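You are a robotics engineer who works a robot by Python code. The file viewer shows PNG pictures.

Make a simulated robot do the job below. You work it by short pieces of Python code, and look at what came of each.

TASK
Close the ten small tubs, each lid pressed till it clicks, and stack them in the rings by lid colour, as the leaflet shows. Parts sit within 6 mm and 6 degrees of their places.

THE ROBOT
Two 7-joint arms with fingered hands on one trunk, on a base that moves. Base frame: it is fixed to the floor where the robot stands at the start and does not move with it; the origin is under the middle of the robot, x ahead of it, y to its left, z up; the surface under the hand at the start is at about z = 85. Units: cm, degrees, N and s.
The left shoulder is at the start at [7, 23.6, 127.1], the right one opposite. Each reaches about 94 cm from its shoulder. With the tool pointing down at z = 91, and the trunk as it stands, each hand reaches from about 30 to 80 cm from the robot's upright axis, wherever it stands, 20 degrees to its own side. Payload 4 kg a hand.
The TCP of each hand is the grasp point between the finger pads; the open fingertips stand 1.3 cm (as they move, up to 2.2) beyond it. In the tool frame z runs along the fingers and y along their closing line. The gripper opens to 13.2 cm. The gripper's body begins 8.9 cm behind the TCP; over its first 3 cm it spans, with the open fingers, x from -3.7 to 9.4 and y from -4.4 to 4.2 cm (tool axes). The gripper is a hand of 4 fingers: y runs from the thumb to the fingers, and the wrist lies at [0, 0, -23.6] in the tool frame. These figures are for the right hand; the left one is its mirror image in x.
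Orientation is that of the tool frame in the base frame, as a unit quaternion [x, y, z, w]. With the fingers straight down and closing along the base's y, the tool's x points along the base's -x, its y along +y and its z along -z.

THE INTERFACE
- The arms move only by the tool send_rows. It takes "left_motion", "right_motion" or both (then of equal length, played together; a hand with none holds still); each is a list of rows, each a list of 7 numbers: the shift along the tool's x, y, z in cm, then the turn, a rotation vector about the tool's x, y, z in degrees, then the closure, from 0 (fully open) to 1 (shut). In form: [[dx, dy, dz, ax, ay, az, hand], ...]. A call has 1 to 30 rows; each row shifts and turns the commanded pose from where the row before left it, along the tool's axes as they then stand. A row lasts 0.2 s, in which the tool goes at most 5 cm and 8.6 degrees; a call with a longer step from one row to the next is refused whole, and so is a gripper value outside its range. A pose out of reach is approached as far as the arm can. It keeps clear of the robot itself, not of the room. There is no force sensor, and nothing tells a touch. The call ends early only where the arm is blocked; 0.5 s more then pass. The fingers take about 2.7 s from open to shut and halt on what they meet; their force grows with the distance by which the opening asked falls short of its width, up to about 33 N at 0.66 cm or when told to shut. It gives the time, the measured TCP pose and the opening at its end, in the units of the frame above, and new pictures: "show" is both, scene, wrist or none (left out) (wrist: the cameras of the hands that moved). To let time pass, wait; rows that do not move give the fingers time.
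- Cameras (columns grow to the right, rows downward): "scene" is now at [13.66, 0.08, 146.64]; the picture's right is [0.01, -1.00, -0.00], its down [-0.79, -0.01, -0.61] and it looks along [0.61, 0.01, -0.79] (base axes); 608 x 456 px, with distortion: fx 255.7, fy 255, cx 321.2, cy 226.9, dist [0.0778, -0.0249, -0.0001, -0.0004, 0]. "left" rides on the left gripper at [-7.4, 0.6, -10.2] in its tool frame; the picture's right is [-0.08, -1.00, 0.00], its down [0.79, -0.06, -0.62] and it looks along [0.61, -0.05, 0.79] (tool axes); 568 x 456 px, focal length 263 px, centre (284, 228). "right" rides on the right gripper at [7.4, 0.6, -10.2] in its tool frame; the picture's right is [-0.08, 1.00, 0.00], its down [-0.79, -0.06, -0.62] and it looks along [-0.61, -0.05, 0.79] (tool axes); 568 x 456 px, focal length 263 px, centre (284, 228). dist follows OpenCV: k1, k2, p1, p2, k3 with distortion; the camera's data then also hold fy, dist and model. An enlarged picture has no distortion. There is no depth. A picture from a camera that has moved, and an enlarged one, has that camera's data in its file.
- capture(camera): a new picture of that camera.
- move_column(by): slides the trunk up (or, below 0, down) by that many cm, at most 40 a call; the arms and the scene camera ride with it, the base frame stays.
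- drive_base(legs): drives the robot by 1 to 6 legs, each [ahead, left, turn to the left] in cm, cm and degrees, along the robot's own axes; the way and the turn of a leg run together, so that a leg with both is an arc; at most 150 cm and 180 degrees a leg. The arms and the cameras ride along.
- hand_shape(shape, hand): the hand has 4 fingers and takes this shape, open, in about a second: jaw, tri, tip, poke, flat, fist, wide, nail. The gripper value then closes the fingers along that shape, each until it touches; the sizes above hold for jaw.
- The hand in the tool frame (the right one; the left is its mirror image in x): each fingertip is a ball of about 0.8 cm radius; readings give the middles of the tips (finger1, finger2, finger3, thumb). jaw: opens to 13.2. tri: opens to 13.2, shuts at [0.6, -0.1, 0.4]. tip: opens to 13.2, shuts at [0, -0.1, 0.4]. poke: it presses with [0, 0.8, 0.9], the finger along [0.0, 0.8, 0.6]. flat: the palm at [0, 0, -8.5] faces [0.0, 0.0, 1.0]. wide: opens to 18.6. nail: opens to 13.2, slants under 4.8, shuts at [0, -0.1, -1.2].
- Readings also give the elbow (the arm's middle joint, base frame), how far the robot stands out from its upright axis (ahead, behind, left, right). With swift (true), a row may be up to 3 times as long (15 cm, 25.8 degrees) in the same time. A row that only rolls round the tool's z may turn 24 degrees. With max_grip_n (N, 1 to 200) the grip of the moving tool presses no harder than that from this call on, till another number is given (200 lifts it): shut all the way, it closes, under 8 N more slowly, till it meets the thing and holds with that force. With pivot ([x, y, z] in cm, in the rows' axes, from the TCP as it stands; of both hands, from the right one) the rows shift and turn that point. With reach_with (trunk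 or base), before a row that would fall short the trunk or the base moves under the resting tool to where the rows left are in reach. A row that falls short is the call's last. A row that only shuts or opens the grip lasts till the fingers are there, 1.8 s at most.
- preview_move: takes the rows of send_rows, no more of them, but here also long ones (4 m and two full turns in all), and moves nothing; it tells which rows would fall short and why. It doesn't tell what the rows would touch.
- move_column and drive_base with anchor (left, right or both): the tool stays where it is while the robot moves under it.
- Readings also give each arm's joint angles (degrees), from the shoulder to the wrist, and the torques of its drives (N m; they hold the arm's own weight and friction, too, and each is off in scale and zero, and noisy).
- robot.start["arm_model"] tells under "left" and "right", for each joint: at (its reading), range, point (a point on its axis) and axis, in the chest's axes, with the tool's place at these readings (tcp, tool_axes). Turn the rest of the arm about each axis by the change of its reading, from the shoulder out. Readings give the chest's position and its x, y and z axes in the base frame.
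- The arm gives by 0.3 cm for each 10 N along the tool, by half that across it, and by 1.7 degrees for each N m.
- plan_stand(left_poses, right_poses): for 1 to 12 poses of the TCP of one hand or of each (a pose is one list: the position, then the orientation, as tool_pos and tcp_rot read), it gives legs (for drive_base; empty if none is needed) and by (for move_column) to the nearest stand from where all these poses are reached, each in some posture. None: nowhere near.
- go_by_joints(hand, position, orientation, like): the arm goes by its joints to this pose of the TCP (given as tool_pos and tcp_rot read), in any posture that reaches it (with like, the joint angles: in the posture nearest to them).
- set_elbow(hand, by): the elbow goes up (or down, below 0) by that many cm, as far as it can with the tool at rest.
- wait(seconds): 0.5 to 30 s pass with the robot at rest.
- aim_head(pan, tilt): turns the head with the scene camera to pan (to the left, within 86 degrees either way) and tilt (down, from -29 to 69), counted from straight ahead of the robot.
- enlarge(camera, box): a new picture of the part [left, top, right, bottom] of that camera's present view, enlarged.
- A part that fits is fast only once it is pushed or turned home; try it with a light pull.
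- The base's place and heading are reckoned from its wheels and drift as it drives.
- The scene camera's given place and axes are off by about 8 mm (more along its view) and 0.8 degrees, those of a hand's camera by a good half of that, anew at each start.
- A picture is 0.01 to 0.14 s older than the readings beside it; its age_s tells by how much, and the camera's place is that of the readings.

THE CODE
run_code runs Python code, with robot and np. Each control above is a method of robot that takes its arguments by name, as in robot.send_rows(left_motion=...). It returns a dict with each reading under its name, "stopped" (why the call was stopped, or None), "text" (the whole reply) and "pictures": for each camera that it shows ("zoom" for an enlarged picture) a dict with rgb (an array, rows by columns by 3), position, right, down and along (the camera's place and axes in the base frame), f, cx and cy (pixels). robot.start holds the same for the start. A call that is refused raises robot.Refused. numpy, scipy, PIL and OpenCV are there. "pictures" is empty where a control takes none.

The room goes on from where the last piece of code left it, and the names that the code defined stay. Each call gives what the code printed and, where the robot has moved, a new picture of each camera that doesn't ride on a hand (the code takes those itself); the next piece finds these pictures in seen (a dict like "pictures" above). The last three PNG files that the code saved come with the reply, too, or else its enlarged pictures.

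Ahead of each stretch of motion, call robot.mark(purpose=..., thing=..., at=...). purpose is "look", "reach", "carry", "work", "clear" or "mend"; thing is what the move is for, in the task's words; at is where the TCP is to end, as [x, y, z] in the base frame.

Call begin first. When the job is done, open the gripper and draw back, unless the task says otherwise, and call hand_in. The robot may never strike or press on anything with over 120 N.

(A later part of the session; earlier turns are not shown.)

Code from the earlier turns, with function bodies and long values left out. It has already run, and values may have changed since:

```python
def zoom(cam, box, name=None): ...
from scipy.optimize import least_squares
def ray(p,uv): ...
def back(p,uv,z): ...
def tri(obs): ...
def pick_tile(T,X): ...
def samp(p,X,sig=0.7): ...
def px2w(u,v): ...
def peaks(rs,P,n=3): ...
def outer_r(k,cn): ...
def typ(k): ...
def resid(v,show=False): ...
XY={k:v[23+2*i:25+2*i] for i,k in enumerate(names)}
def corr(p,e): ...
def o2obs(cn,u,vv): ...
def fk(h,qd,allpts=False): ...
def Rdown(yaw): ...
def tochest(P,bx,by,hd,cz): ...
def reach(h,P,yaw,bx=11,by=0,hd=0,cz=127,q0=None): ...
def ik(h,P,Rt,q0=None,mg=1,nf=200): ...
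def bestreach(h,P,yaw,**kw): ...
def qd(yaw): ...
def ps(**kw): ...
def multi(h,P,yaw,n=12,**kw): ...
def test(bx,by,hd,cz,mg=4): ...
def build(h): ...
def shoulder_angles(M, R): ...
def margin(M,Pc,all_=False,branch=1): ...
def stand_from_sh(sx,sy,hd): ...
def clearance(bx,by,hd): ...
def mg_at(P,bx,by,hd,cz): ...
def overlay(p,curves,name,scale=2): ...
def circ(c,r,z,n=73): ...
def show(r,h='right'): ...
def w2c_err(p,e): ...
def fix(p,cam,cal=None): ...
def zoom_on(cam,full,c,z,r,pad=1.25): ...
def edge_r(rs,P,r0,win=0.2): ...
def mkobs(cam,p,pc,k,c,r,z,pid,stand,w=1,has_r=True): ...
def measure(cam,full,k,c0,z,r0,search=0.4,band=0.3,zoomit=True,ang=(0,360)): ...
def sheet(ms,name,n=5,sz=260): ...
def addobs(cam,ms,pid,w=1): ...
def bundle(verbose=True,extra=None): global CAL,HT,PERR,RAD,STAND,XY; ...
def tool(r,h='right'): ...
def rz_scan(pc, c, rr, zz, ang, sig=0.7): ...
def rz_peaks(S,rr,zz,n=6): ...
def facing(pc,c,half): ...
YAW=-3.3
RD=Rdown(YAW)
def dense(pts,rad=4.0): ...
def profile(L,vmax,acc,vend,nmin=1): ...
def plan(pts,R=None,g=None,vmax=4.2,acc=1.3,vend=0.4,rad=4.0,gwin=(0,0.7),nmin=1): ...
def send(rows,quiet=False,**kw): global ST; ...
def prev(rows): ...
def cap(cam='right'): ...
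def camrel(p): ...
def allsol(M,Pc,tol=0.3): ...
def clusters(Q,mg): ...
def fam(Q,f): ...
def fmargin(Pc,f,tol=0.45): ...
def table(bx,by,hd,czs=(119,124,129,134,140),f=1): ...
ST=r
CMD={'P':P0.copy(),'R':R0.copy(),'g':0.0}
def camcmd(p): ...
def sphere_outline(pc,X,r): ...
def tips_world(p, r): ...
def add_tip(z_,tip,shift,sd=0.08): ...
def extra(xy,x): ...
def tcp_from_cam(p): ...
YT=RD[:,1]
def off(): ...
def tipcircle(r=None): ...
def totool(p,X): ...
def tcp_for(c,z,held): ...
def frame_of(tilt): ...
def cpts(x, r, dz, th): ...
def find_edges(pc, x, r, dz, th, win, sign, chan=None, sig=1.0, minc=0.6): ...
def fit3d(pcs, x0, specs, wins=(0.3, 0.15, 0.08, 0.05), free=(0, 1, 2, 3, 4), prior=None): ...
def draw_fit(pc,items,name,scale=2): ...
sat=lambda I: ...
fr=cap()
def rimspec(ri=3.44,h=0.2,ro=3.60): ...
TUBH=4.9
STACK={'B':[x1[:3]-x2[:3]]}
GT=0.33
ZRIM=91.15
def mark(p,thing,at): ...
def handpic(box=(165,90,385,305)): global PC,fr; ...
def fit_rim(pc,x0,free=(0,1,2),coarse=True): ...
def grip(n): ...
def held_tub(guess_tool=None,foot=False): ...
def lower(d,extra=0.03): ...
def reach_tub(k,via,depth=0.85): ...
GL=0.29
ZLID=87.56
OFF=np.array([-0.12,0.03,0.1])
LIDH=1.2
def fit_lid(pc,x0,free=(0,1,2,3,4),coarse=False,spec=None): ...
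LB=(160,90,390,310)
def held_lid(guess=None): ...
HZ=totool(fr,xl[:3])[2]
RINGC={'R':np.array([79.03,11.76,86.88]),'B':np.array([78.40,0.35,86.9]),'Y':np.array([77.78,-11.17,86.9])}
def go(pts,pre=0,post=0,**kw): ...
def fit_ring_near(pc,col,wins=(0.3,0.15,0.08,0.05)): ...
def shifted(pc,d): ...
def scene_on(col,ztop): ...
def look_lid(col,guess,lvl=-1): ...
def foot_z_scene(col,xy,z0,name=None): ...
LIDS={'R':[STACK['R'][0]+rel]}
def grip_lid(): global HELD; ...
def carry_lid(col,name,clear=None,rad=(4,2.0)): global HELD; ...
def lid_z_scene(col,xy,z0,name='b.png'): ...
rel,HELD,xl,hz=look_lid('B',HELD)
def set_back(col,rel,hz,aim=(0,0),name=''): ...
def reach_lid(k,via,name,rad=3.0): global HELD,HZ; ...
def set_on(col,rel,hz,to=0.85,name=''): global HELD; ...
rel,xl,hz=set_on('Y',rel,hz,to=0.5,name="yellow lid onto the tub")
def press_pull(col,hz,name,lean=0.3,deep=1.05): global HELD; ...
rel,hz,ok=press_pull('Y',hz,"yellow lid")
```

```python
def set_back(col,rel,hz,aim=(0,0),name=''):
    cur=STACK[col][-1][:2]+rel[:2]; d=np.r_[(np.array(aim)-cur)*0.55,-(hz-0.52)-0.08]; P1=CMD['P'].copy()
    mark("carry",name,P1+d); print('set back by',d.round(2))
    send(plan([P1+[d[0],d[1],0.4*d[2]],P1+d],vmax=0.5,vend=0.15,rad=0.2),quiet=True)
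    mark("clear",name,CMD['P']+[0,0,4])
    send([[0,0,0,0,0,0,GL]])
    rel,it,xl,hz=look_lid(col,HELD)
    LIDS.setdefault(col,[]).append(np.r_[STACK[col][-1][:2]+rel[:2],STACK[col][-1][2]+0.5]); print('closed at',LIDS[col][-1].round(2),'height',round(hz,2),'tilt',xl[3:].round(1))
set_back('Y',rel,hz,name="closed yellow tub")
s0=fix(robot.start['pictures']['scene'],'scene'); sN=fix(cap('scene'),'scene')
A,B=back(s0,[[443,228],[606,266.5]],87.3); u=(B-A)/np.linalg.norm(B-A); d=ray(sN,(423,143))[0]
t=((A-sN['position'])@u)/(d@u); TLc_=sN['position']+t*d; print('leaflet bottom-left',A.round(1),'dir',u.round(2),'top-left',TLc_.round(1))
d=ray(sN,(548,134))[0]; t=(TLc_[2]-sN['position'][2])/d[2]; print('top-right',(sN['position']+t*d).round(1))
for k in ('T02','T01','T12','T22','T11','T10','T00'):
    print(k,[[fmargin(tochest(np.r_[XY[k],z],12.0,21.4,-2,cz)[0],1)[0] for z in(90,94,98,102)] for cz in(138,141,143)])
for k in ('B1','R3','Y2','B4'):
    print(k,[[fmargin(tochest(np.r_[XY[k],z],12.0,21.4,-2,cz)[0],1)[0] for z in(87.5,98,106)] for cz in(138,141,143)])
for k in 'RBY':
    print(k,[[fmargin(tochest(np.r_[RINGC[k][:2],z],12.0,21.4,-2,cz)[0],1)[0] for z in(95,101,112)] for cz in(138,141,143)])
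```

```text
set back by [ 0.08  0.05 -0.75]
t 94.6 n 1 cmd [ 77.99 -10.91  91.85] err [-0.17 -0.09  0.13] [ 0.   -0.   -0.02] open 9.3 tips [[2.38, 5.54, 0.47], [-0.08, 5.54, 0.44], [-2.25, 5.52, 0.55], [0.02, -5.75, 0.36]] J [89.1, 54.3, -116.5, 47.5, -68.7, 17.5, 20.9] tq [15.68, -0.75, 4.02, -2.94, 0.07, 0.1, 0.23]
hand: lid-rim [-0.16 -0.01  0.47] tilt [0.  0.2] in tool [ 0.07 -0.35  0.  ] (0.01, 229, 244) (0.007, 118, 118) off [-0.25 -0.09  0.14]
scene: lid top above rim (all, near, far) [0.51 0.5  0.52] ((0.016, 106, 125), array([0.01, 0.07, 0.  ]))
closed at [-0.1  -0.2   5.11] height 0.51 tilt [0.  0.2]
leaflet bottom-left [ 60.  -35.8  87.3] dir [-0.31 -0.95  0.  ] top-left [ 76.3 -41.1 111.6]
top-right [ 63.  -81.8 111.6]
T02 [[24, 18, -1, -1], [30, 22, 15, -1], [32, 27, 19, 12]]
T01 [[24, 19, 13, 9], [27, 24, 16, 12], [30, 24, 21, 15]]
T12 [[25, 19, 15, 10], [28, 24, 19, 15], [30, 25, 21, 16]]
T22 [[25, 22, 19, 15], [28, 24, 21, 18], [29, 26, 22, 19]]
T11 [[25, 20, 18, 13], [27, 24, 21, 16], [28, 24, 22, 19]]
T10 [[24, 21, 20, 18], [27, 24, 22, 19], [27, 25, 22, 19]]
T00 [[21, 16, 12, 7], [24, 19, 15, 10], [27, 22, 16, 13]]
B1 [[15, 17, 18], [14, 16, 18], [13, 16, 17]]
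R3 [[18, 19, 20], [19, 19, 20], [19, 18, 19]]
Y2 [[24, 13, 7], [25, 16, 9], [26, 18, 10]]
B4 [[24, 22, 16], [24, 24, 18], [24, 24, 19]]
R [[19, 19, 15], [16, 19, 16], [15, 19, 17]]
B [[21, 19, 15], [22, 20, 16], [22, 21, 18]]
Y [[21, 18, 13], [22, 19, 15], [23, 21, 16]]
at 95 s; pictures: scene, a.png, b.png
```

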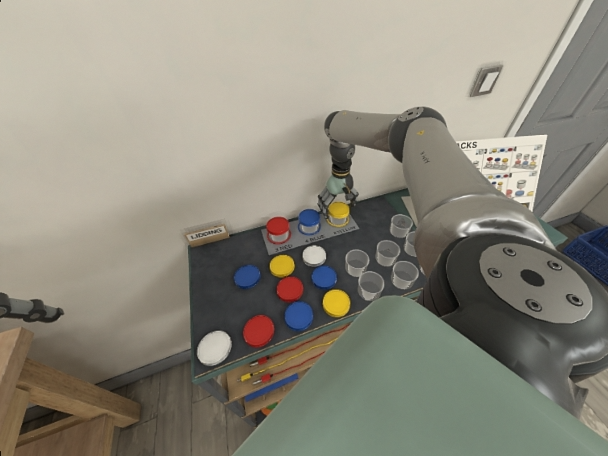

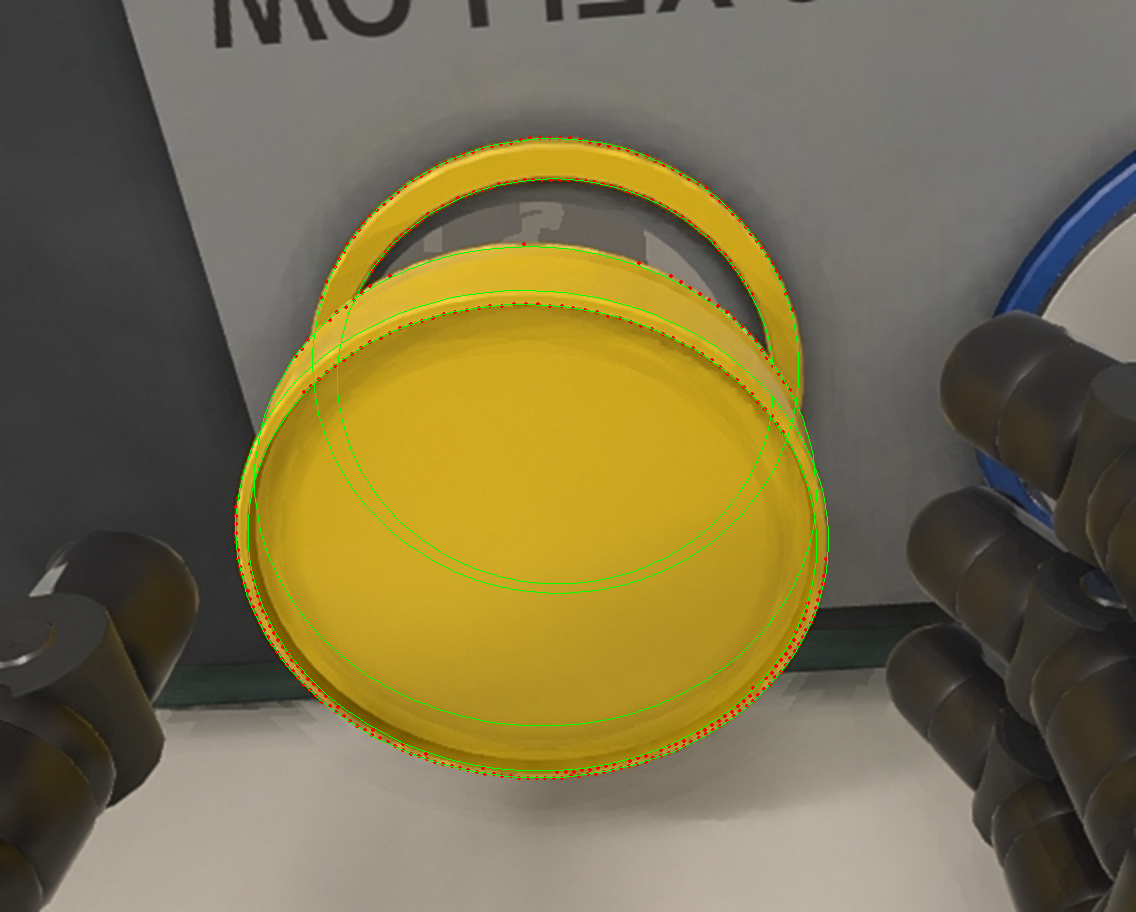

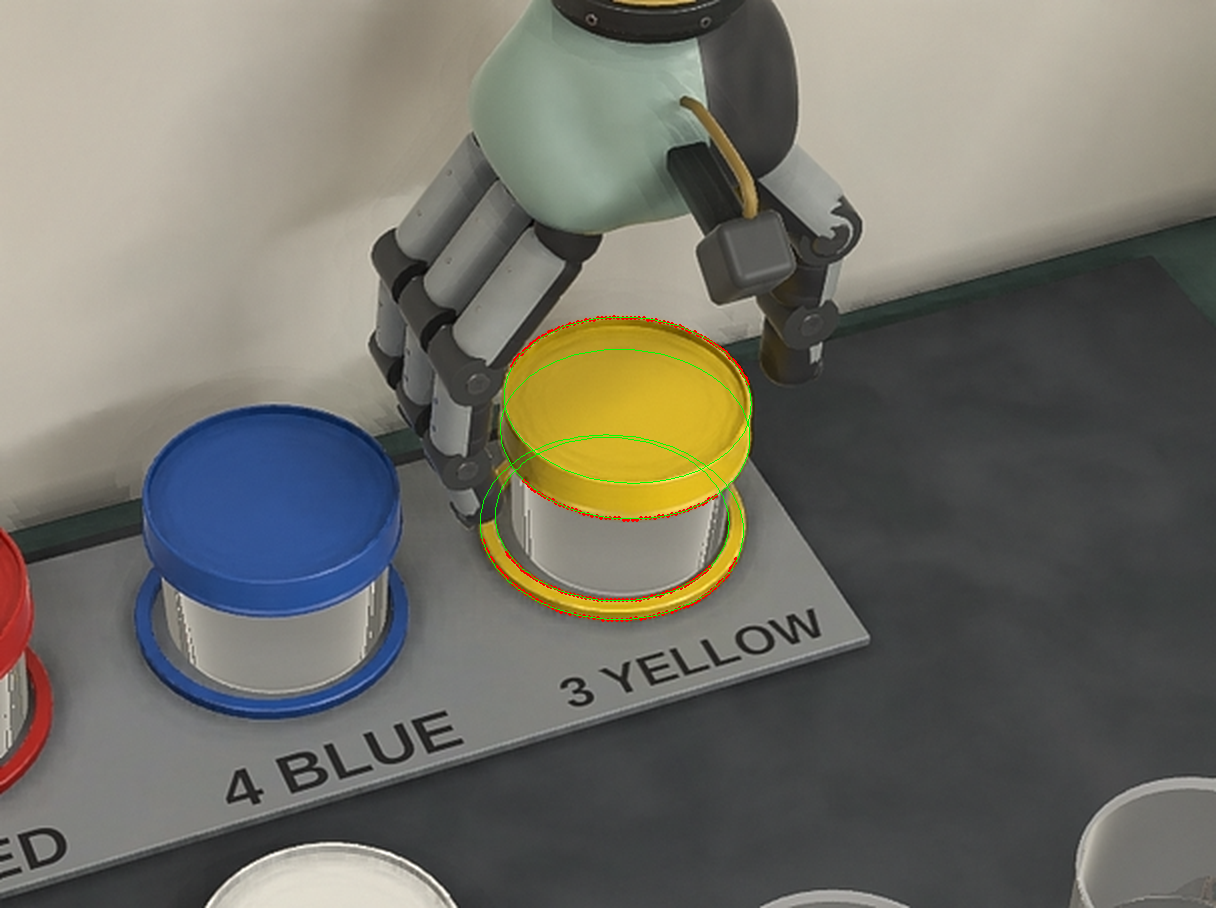

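```python
tg=np.array([68,-14,97.]); mark("reach","second-layer tub",np.r_[XY['T11'],90.3])
rows=plan([CMD['P']+[0,0,4.5],tg],g=GT,gwin=(0.5,1.0),nmin=9)
n=len(rows); u=np.linspace(0,1,n+1); du=np.diff(u*u*(3-2*u))
lrows=[[float(3*a),float(18*a),float(10*a),0,0,0,0.0] for a in du]
t=robot.preview_move(right_motion=rows,left_motion=lrows)['text']; print(t)
assert 'short' not in t
send(rows,left_motion=lrows)
r=robot.move_column(by=9,anchor="right"); show(r); assert not r['stopped']
r=robot.drive_base(legs=[[6.1,-5.0,-22.4]],anchor="right"); show(r); print(r['stopped'],r['left_tool_pos'])
ST=r
```

```text
every row is in reach
left fingertips at the last pose, as now bent (base frame): [[32.5, 79.1, 112.1], [30.4, 78.3, 112.1], [28.2, 77.5, 112.1], [35.7, 64.3, 112.2]]
right fingertips at the last pose, as now bent (base frame): [[65.8, -8.4, 96.7], [68.1, -8.6, 96.7], [70.4, -8.7, 96.7], [67.4, -19.8, 96.9]]
t 97.4 n 9 cmd [ 68. -14.  97.] err [-0.3   0.07  0.15] [ 0.   -0.   -0.02] open 8.75 tips [[2.25, 5.23, 0.54], [0.04, 5.22, 0.45], [-2.28, 5.16, 0.53], [0.02, -5.28, 0.34]] J [101.8, 78.0, -112.9, 81.7, -78.9, 4.0, 27.8] tq [10.48, -5.08, 6.35, -1.05, 0.12, 0.11, 0.24]
t 99.3 stopped None | pos [67.73, -13.91, 97.14] q [0.029, 1.0, 0.0, 0.0] open 8.75 
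 tips [[2.25, 5.23, 0.54], [0.04, 5.22, 0.45], [-2.28, 5.16, 0.53], [0.02, -5.4, 0.28]] 
 joints [91.1, 73.9, -117.8, 77.4, -63.7, 5.9, 29.0] tq [11.5, -0.67, 6.11, -1.08, 0.01, -0.04, 0.23] chest [4.68, 25.51, 141.85] base [4.51, 25.5, 20.9]
t 103.2 stopped None | pos [67.31, -14.19, 97.18] q [0.035, 0.999, 0.0, 0.0] open 8.75 
 tips [[2.25, 5.23, 0.54], [0.04, 5.22, 0.45], [-2.28, 5.16, 0.53], [0.02, -5.4, 0.28]] 
 joints [88.1, 44.4, -112.4, 79.6, -66.3, 2.7, 38.1] tq [16.76, -0.94, 5.89, -1.01, 0.15, 0.2, 0.21] chest [11.59, 21.77, 142.05] base [11.07, 21.92, -2.0]
None [55.42, 53.09, 121.57]
at 103 s; pictures: scene
```

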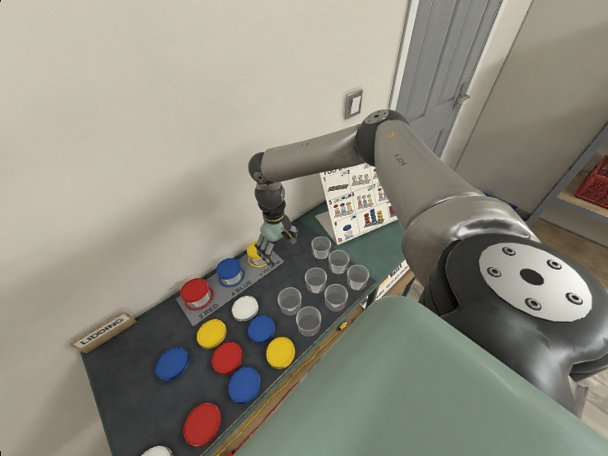

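```python
fs=cap('scene'); fr=cap()
BASE=tuple(ST['robot x, y, heading'])
ms=[measure('scene',fs,k,XY[k],ZLID if k[0]!='T' else 91.09,3.8 if k[0]!='T' else 3.63,search=0.8) for k in ['R3','B4','Y2','R2','B3','B1','Y1','W1','T00','T10','T01','T11','T02','T12','T22']]
for m in ms: print('scene',m['k'],(m['c']-XY[m['k']]).round(2),round(m['r'],2),round(float(m['s'])))
overlay(fix(fr,'right'),[(circ(XY[k],3.6,91.1),'lime') for k in('T22','T11','T10','T12')]+[(circ(RINGC[k]+LIDS[k][0],3.78,92),'lime') for k in 'RBY'],'r.png')
for k in 'BY':
    p_=fix(zoom_on('right',fr,RINGC[k][:2],90,6),'right'); x,E,q=fit_lid(p_,np.r_[RINGC[k]+LIDS[k][0],0,0],free=(0,1,2),coarse=True); print('hand',k,(x[:3]-RINGC[k]-LIDS[k][0]).round(2),q)
for k in 'RBY':
    ps,ring,sh,q=scene_on(k,92); print('scene ring',k,-sh,q)
sheet(ms,'s.png')
```

```text
scene R3 [-0.04 -0.33] 3.81 203
scene B4 [-0.12 -0.33] 3.81 218
scene Y2 [-0.19 -0.33] 3.83 349
scene R2 [-0.11 -0.39] 3.82 198
scene B3 [-0.19 -0.4 ] 3.82 201
scene B1 [-0.05 -0.45] 3.82 239
scene Y1 [-0.12 -0.46] 3.83 328
scene W1 [-0.18 -0.46] 3.82 492
scene T00 [-0.28 -0.33] 3.63 344
scene T10 [-0.27 -0.41] 3.64 286
scene T01 [-0.34 -0.35] 3.63 298
scene T11 [-0.34 -0.41] 3.64 280
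scene T02 [-0.43 -0.36] 3.64 258
scene T12 [-0.43 -0.42] 3.64 247
scene T22 [-0.4  -0.47] 3.65 267
hand B [-0.42 -0.65  0.61] (0.012, 30, 30)
hand Y [-0.46 -0.54  0.25] (0.011, 203, 214)
scene ring R [-0.15 -0.54 -0.  ] (0.009, 115, 127)
scene ring B [-0.22 -0.61 -0.  ] (0.014, 101, 118)
scene ring Y [-0.3  -0.55 -0.  ] (0.014, 87, 96)
at 103 s; pictures: r.png, s.png
```

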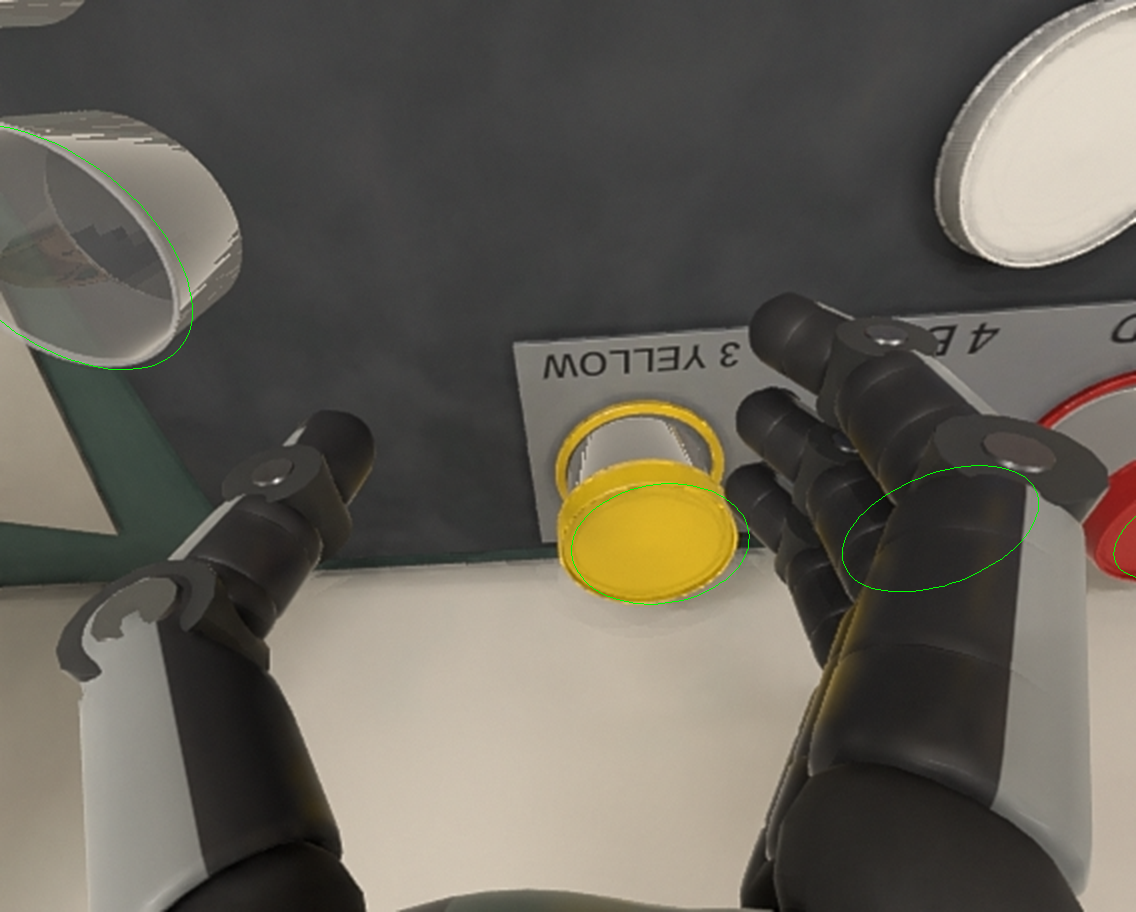

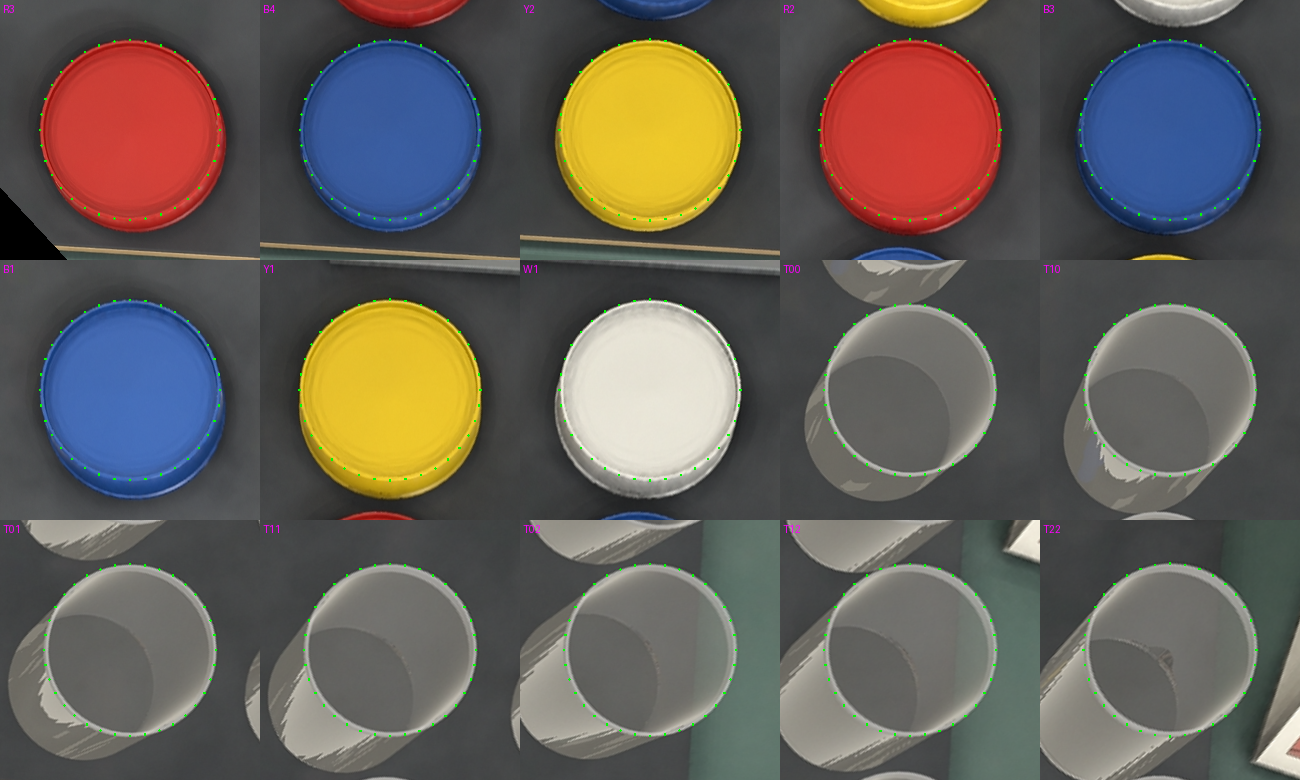

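```python
A_=np.array([XY[m['k']] for m in ms]); B_=np.array([m['c'] for m in ms])
def rig(x,P): a=np.radians(x[2]); return (P-[60,0])@np.array([[np.cos(a),np.sin(a)],[-np.sin(a),np.cos(a)]])+[60,0]+x[:2]
s=least_squares(lambda x:(rig(x,A_)-B_).ravel(),[0,0,0]); X=s.x.copy(); print(X.round(2),abs(s.fun).max().round(2))
X[:2]+=[-0.02,0.04]
for k in list(XY): XY[k]=rig(X,XY[k])
for k in RINGC: RINGC[k][:2]=rig(X,RINGC[k][:2])
print({k:v_.round(2) for k,v_ in RINGC.items()})
P0,R0=tool(ST); OFF=np.array([-0.15,0.0,0.13])
CMD['P']=0.5*(P0+tcp_from_cam(fr)[0])-OFF; CMD['R']=R0
mn=lambda I:I.min(-1)
RIMSPEC=[(3.43,0,(-56,56),+1,mn),(3.43,-0.25,(80,280),+1,mn),(3.60,0,((-125,-72),(72,125)),-1,mn)]
def reach_tub(k,via,depth=0.8,yaw=YAW,rad=3.5):
    R=Rdown(yaw); tg=np.r_[XY[k],ZRIM-depth]+0.2*R[:,1]-OFF; mark("reach","tub",tg)
    go(list(via)+[tg+[0,0,5.5],tg],g=GT,R=R,rad=rad,gwin=(0.2,0.6),vend=0.25)
    pc=handpic(); x,E,q=fit_rim(pc,np.r_[XY[k],ZRIM,0,0]); draw_fit(pc,[(x,E)],'c.png')
    it=totool(fr,x[:3]); print('tub',x.round(2),q,'in tool',it.round(2),'off',off().round(2))
    assert abs(it[0])<0.5 and abs(it[1]+0.2)<0.5 and q[1]>120,'not centred'
    return it
def grip_tub(it):
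    global HZ,HELD
    grip(6); HZ=it[2]; handpic(); xt,Et,ft=held_tub(); HELD=totool(fr,xt[:3])
BELOW=[(3.86,-LIDH,(-55,55),-1,sat),(3.78,0,(75,285),-1,sat)]
def look_tub(col,free=False,guess=None):
    pc=handpic((160,60,400,310)); L=LIDS[col][-1]
    if free:
        xt,Et,q=fit_rim(pc,np.r_[guess[:3],0,0],coarse=False); ft=xt[:3]-[0,0,TUBH]; print('free tub',xt.round(2),q)
    else: xt,Et,ft=held_tub()
    xr,Er,q2=fit_ring_near(pc,col)
    xb,Eb,q3=fit3d(pc,np.r_[xr[:3]+L,0,0],BELOW,free=(0,1,2),wins=(0.25,0.12,0.07))
    print('lid below rel ring',(xb[:3]-xr[:3]).round(2),q3,'known',L.round(2),'| foot rel ring',(ft-xr[:3]).round(2),q2,'| foot rel lid',(ft-xb[:3]).round(2),'off',off().round(2))
    draw_fit(pc,[(xt,Et),(xr,Er),(xb,Eb)],'a.png')
    return xt,ft,xr,xb
def carry_tub(col,name,top=None,via=(),rad=(3.0,2.5)):
    L=RINGC[col]+LIDS[col][-1]; aim=RINGC[col][:2]+0.6*LIDS[col][-1][:2]
    tg=tcp_for(aim,L[2]-0.25+4.94,HELD)-OFF; mark("carry",name,tg)
    top=tg[2]+3.0 if top is None else top
    go(([np.r_[CMD['P'][:2],top]] if not len(via) else list(via))+[np.r_[tg[:2],top],tg+[0,0,1.0]],R=RD,rad=list(rad),vend=0.2,pre=1)
    return look_tub(col)
it=reach_tub('T12',[]); grip_tub(it)
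xt,ft,xr,xb=carry_tub('Y',"tub onto the yellow stack")
```

```text
[-0.22 -0.43 -0.39] 0.03
{'R': array([78.87, 11.24, 86.88]), 'B': array([78.16, -0.17, 86.9 ]), 'Y': array([ 77.46, -11.68,  86.9 ])}
t 106.3 n 10 cmd [ 54.13 -28.58  90.22] err [-0.24 -0.28  0.17] [-0.12 -0.11 -0.14] open 8.75 tips [[2.25, 5.23, 0.54], [0.04, 5.22, 0.45], [-2.28, 5.16, 0.53], [0.02, -5.4, 0.28]] J [81.8, 68.4, -118.0, 88.7, -54.1, -2.4, 21.8] tq [11.09, 1.74, 5.39, -0.67, 0.13, 0.18, 0.21]
tub [ 54.17 -28.79  91.03   0.     0.  ] (0.006, 204, 204) in tool [-0.09  0.08 -0.77] off [-0.05 -0.29  0.04]
t 108.0 n 1 cmd [ 54.13 -28.58  90.22] err [-0.25 -0.26  0.16] [-0.12 -0.11 -0.14] open 6.3 tips [[2.29, 3.13, 0.53], [0.06, 4.14, 0.48], [-2.2, 3.2, 0.48], [0.0, -4.65, 0.29]] J [81.8, 68.4, -118.0, 88.7, -54.1, -2.4, 21.8] tq [11.58, 1.5, 5.36, -0.54, 0.05, 0.02, 0.24]
tipcircle (array([-0.01, -0.35,  4.28]), array([-0.11,  0.21, -0.11,  0.02]))
held [ 54.13 -29.18  91.04   0.22  -0.13] (0.004, 199, 199) in tool [-0.07 -0.33 -0.79] foot [ 54.14 -29.16  86.14] tips [-0.01 -0.35  4.28]
t 112.0 n 14 cmd [ 77.5  -11.47  96.79] err [-0.28 -0.34  0.32] [-0.12 -0.11 -0.14] open 6.06 tips [[2.29, 3.13, 0.53], [0.04, 3.86, 0.62], [-2.2, 3.2, 0.48], [0.0, -4.41, 0.38]] J [84.8, 23.2, -114.2, 43.3, -67.7, 15.1, 25.7] tq [20.97, -0.11, 3.96, -2.47, 0.0, 0.2, 0.19]
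held [ 77.32 -12.16  97.83   0.1    0.15] (0.006, 183, 188) in tool [-0.09 -0.34 -0.78] foot [ 77.3  -12.15  92.93] tips [-0.01 -0.28  4.13]
lid below rel ring [-0.15 -0.19  5.24] (0.008, 129, 139) known [-0.1  -0.2   5.11] | foot rel ring [-0.27 -0.4   6.03] (0.009, 86, 86) | foot rel lid [-0.11 -0.22  0.8 ] off [-0.24 -0.35  0.27]
at 112 s; pictures: scene, c.png, a.png
```

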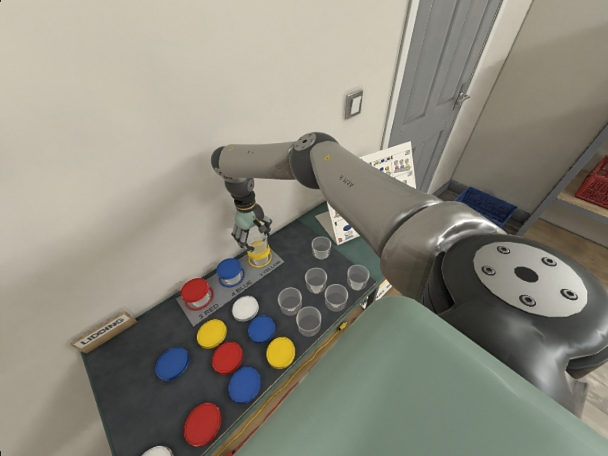

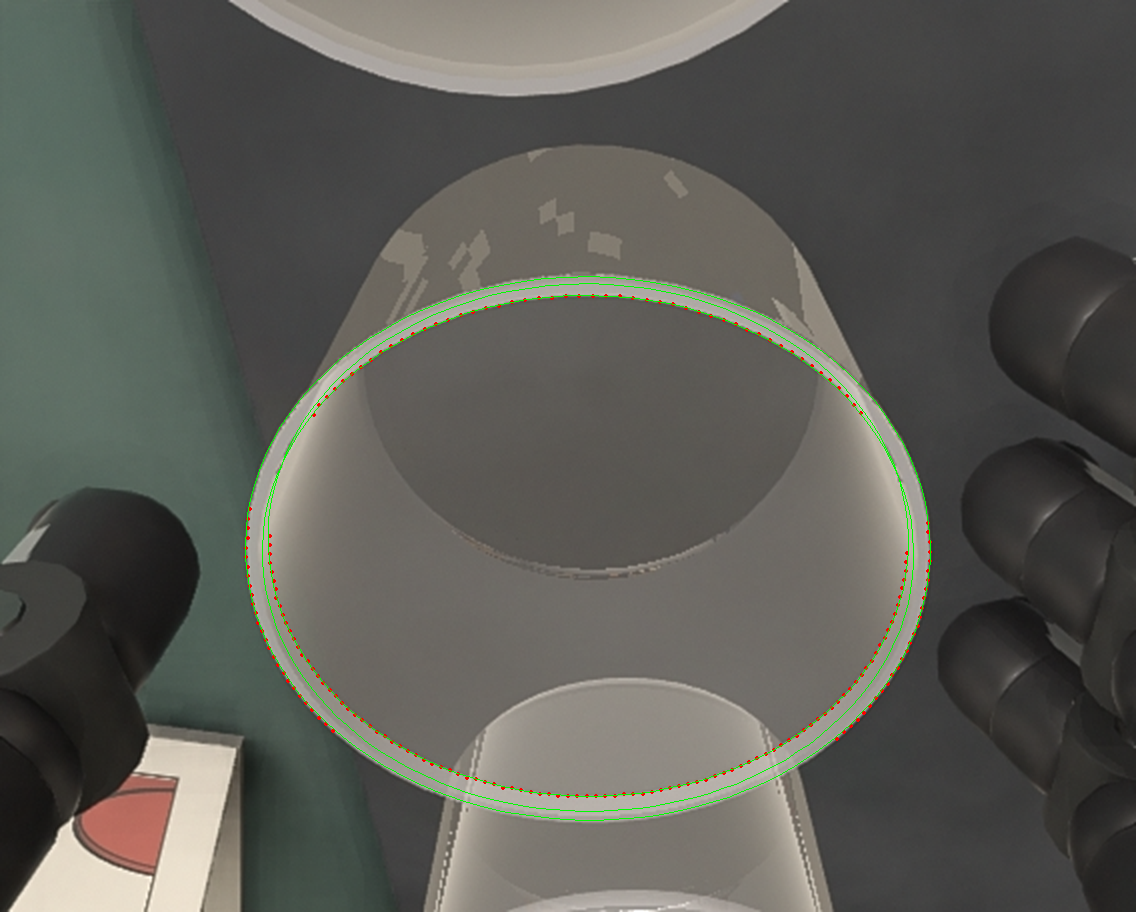

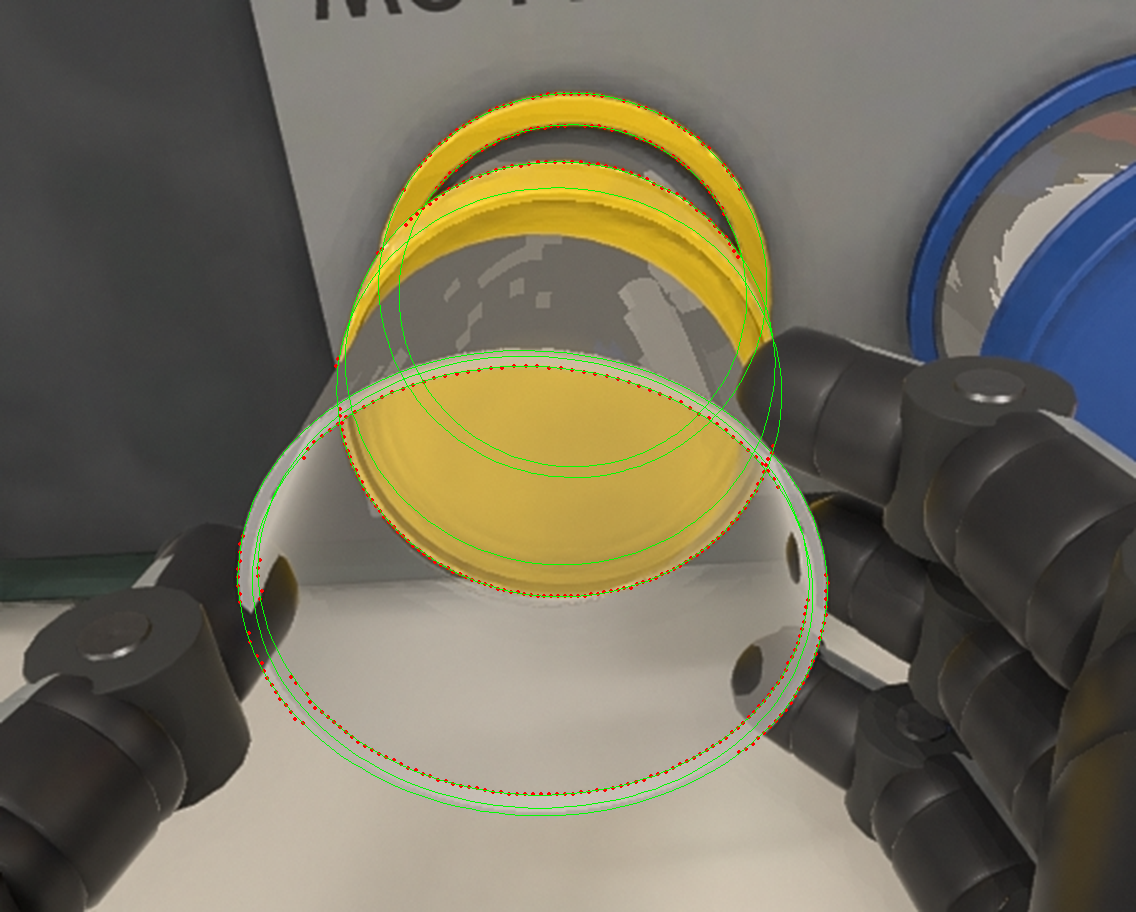

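```python
OFF=np.array([-0.17,-0.25,0.15])
def seat_tub(col,xt,ft,xr,xb,gain=0.8,name=''):
    aim=xb[:2]+0.35*(xr[:2]-xb[:2]); d=np.r_[(aim-ft[:2])*gain,xb[2]-0.25-ft[2]]
    assert np.linalg.norm(d[:2])<0.7 and -1.8<d[2]<-0.5
    lower(d,extra=0.05)
    xt,ft,xr,xb=look_tub(col)
    assert np.linalg.norm(ft[:2]-xb[:2])<0.22 and ft[2]-xb[2]<-0.08,'not seated'
    release_tub(col,xt,ft,name)
def release_tub(col,xt,ft,name):
    mark("clear",name,CMD['P']+[0,0,5])
    send([[0,0,0,0,0,0,GT]])
    xt,ft,xr,xb=look_tub(col,free=True,guess=np.r_[ft[:2],xt[2]])
    x5,_,q=fit3d(PC,xt,RIMSPEC,wins=(0.08,0.05))
    rel=np.r_[xt[:2]-xr[:2],LIDS[col][-1][2]+xt[2]-xb[2]]
    STACK[col].append(rel); print('rim rel ring',rel.round(2),'rim above lid below',(xt[2]-xb[2]).round(2),'tilt',x5[3:].round(1))
    LIDS[col][-1][:2]=xb[:2]-xr[:2]
seat_tub('Y',xt,ft,xr,xb,name="tub on the yellow stack")
zoom('scene',[200,200,320,290],'b.png');
```

```text
lower by [ 0.13  0.22 -1.1 ]
t 112.7 n 2 cmd [ 77.63 -11.24  95.69] err [-0.17 -0.23  0.26] [-0.12 -0.11 -0.14] open 6.06 tips [[2.29, 3.13, 0.53], [0.04, 3.86, 0.62], [-2.2, 3.2, 0.48], [0.0, -4.41, 0.38]] J [83.4, 21.4, -114.8, 40.2, -66.8, 16.0, 24.9] tq [19.91, -0.52, 3.45, -2.53, 0.26, -0.01, 0.26]
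held [ 77.6  -11.78  96.75   0.    -0.01] (0.006, 185, 187) in tool [-0.08 -0.34 -0.8 ] foot [ 77.6  -11.78  91.85] tips [-0.01 -0.28  4.13]
lid below rel ring [-0.14 -0.19  5.24] (0.006, 140, 146) known [-0.1  -0.2   5.11] | foot rel ring [-0.07 -0.22  4.95] (0.007, 96, 96) | foot rel lid [ 0.07 -0.03 -0.29] off [-0.09 -0.19  0.26]
t 114.4 n 1 cmd [ 77.63 -11.24  95.69] err [-0.   -0.14  0.1 ] [-0.12 -0.11 -0.14] open 8.88 tips [[2.28, 5.11, 0.47], [-0.07, 5.21, 0.67], [-2.24, 5.24, 0.61], [0.09, -5.45, 0.43]] J [83.3, 21.4, -114.8, 40.2, -66.7, 16.0, 25.0] tq [20.88, -0.37, 3.72, -2.66, 0.07, 0.04, 0.24]
free tub [ 77.61 -11.85  96.61   0.     0.  ] (0.006, 198, 200)
lid below rel ring [-0.12 -0.19  5.1 ] (0.007, 145, 152) known [-0.1  -0.2   5.11] | foot rel ring [-0.02 -0.19  4.81] (0.006, 109, 109) | foot rel lid [ 0.1  -0.   -0.29] off [-0.07 -0.27  0.04]
rim rel ring [-0.02 -0.19  9.72] rim above lid below 4.61 tilt [-0.  -0.1]
at 114 s; pictures: scene, a.png, b.png
```

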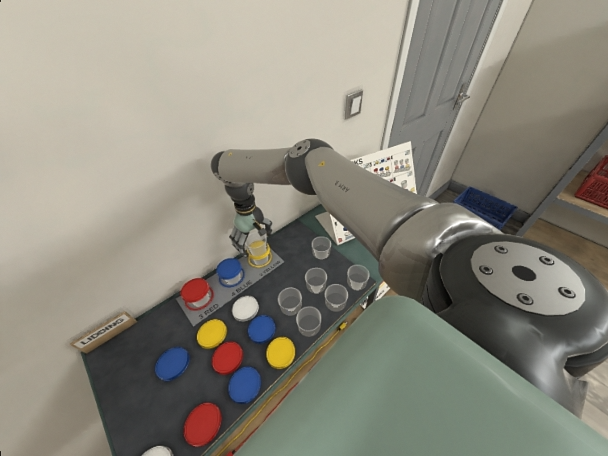

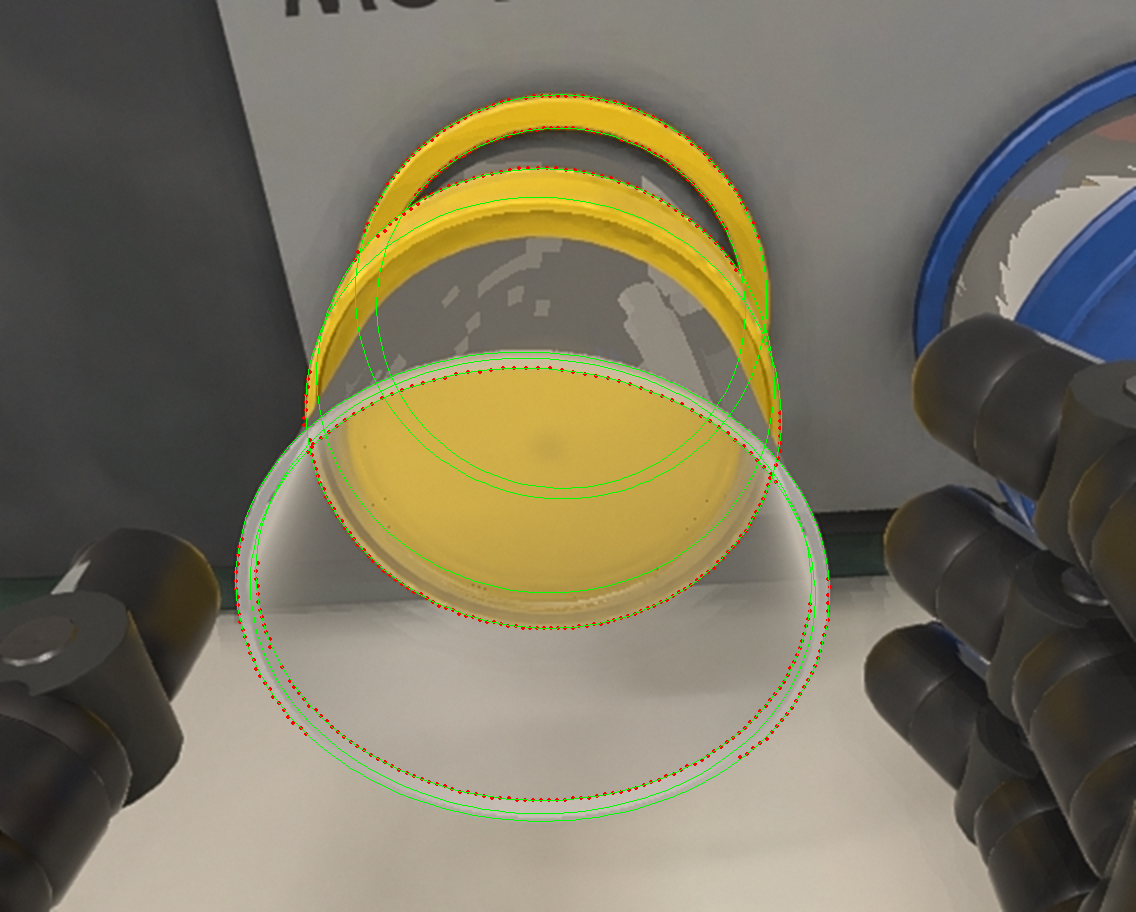

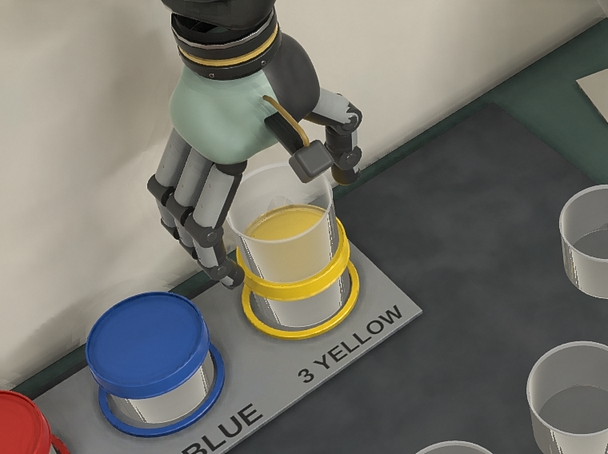

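```python
def carry_tub(col,name,rise=3.0,via=(),rad=(3.0,2.5)):
    L=RINGC[col]+LIDS[col][-1]; aim=RINGC[col][:2]+0.6*LIDS[col][-1][:2]
    tg=tcp_for(aim,L[2]+4.61,HELD)-OFF; mark("carry",name,tg); top=tg[2]+rise
    go(([np.r_[CMD['P'][:2],top]] if not len(via) else list(via))+[np.r_[tg[:2],top],tg+[0,0,1.0]],R=RD,rad=list(rad),vend=0.2,pre=1)
    return look_tub(col)
it=reach_tub('T22',[CMD['P']+[0,0,5.0]],yaw=22,rad=[2.2,3.5]); grip_tub(it)
xt,ft,xr,xb=carry_tub('B',"tub onto the blue stack",rise=6.6,rad=(7,3))
seat_tub('B',xt,ft,xr,xb,name="tub on the blue stack")
```

```text
t 117.7 n 11 cmd [ 62.99 -28.86  90.2 ] err [ 0.01 -0.2   0.02] [-0.23 -0.04  0.15] open 8.9 tips [[2.28, 5.11, 0.47], [-0.07, 5.21, 0.67], [-2.24, 5.24, 0.61], [0.09, -5.45, 0.43]] J [84.7, 53.5, -123.6, 69.8, -52.8, 8.8, -3.8] tq [14.46, 0.18, 4.72, -2.31, 0.12, 0.15, 0.27]
tub [ 63.12 -29.35  91.07   0.     0.  ] (0.004, 205, 205) in tool [-0.14 -0.25 -0.87] off [-0.09 -0.32  0.  ]
t 119.4 n 1 cmd [ 62.99 -28.86  90.2 ] err [-0.18 -0.31  0.04] [-0.23 -0.04  0.15] open 6.4 tips [[2.28, 3.18, 0.52], [0.02, 4.14, 0.52], [-2.31, 3.26, 0.58], [-0.04, -4.7, 0.41]] J [84.6, 53.6, -123.6, 69.8, -52.8, 8.8, -3.8] tq [15.28, 0.53, 4.85, -1.71, 0.05, 0.02, 0.23]
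tipcircle (array([-0.08, -0.35,  4.33]), array([-0.09,  0.16, -0.09,  0.01]))
held [ 63.09 -29.44  91.1    0.46   0.22] (0.004, 204, 204) in tool [-0.13 -0.33 -0.94] foot [ 63.07 -29.4   86.2 ] tips [-0.08 -0.35  4.33]
t 123.7 n 16 cmd [78.19  0.33 96.54] err [-0.21 -0.18  0.1 ] [-0.24 -0.45  0.09] open 6.05 tips [[2.28, 3.13, 0.53], [0.04, 3.96, 0.53], [-2.28, 3.29, 0.47], [-0.09, -4.52, 0.32]] J [83.7, 12.0, -112.5, 42.1, -68.6, 12.6, 35.0] tq [21.52, -0.79, 4.24, -2.06, 0.19, 0.02, 0.24]
held [78.22 -0.24 97.62  0.11 -0.33] (0.005, 190, 192) in tool [-0.16 -0.4  -0.99] foot [78.25 -0.23 92.72] tips [-0.12 -0.3   4.22]
lid below rel ring [-0.06 -0.15  5.05] (0.008, 129, 134) known [-0.03 -0.15  5.12] | foot rel ring [-0.03 -0.04  5.82] (0.011, 97, 97) | foot rel lid [0.03 0.11 0.76] off [-0.1  -0.17  0.09]
lower by [-0.01 -0.05 -1.06]
t 124.7 n 2 cmd [78.19  0.29 95.48] err [-0.08 -0.25  0.14] [-0.24 -0.45  0.09] open 6.09 tips [[2.28, 3.13, 0.53], [0.04, 3.96, 0.53], [-2.28, 3.29, 0.47], [-0.09, -4.52, 0.32]] J [82.5, 10.9, -113.2, 39.7, -67.7, 13.3, 34.2] tq [20.31, -1.02, 3.34, -2.75, 0.13, 0.01, 0.22]
held [78.18 -0.35 96.56  0.01  0.04] (0.006, 191, 191) in tool [-0.16 -0.39 -1.  ] foot [78.17 -0.35 91.66] tips [-0.12 -0.3   4.22]
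lid below rel ring [-0.04 -0.16  5.01] (0.005, 128, 134) known [-0.03 -0.15  5.12] | foot rel ring [-0.06 -0.15  4.76] (0.012, 98, 98) | foot rel lid [-0.02  0.01 -0.25] off [-0.14 -0.24  0.08]
t 126.4 n 1 cmd [78.19  0.29 95.48] err [-0.06 -0.27  0.09] [-0.24 -0.45  0.09] open 8.82 tips [[2.37, 5.2, 0.45], [0.05, 5.22, 0.53], [-2.4, 5.2, 0.59], [0.04, -5.48, 0.32]] J [82.4, 10.9, -113.2, 39.7, -67.7, 13.2, 34.2] tq [21.17, -0.85, 3.72, -2.37, 0.07, 0.03, 0.25]
free tub [78.29 -0.34 96.61  0.    0.  ] (0.005, 203, 204)
lid below rel ring [-0.05 -0.16  5.06] (0.006, 130, 138) known [-0.03 -0.15  5.12] | foot rel ring [-0.06 -0.15  4.81] (0.011, 87, 87) | foot rel lid [-0.01  0.02 -0.25] off [-0.02 -0.25  0.06]
rim rel ring [-0.06 -0.15  9.77] rim above lid below 4.65 tilt [-0.1 -0.1]
at 126 s; pictures: scene, c.png, a.png
```

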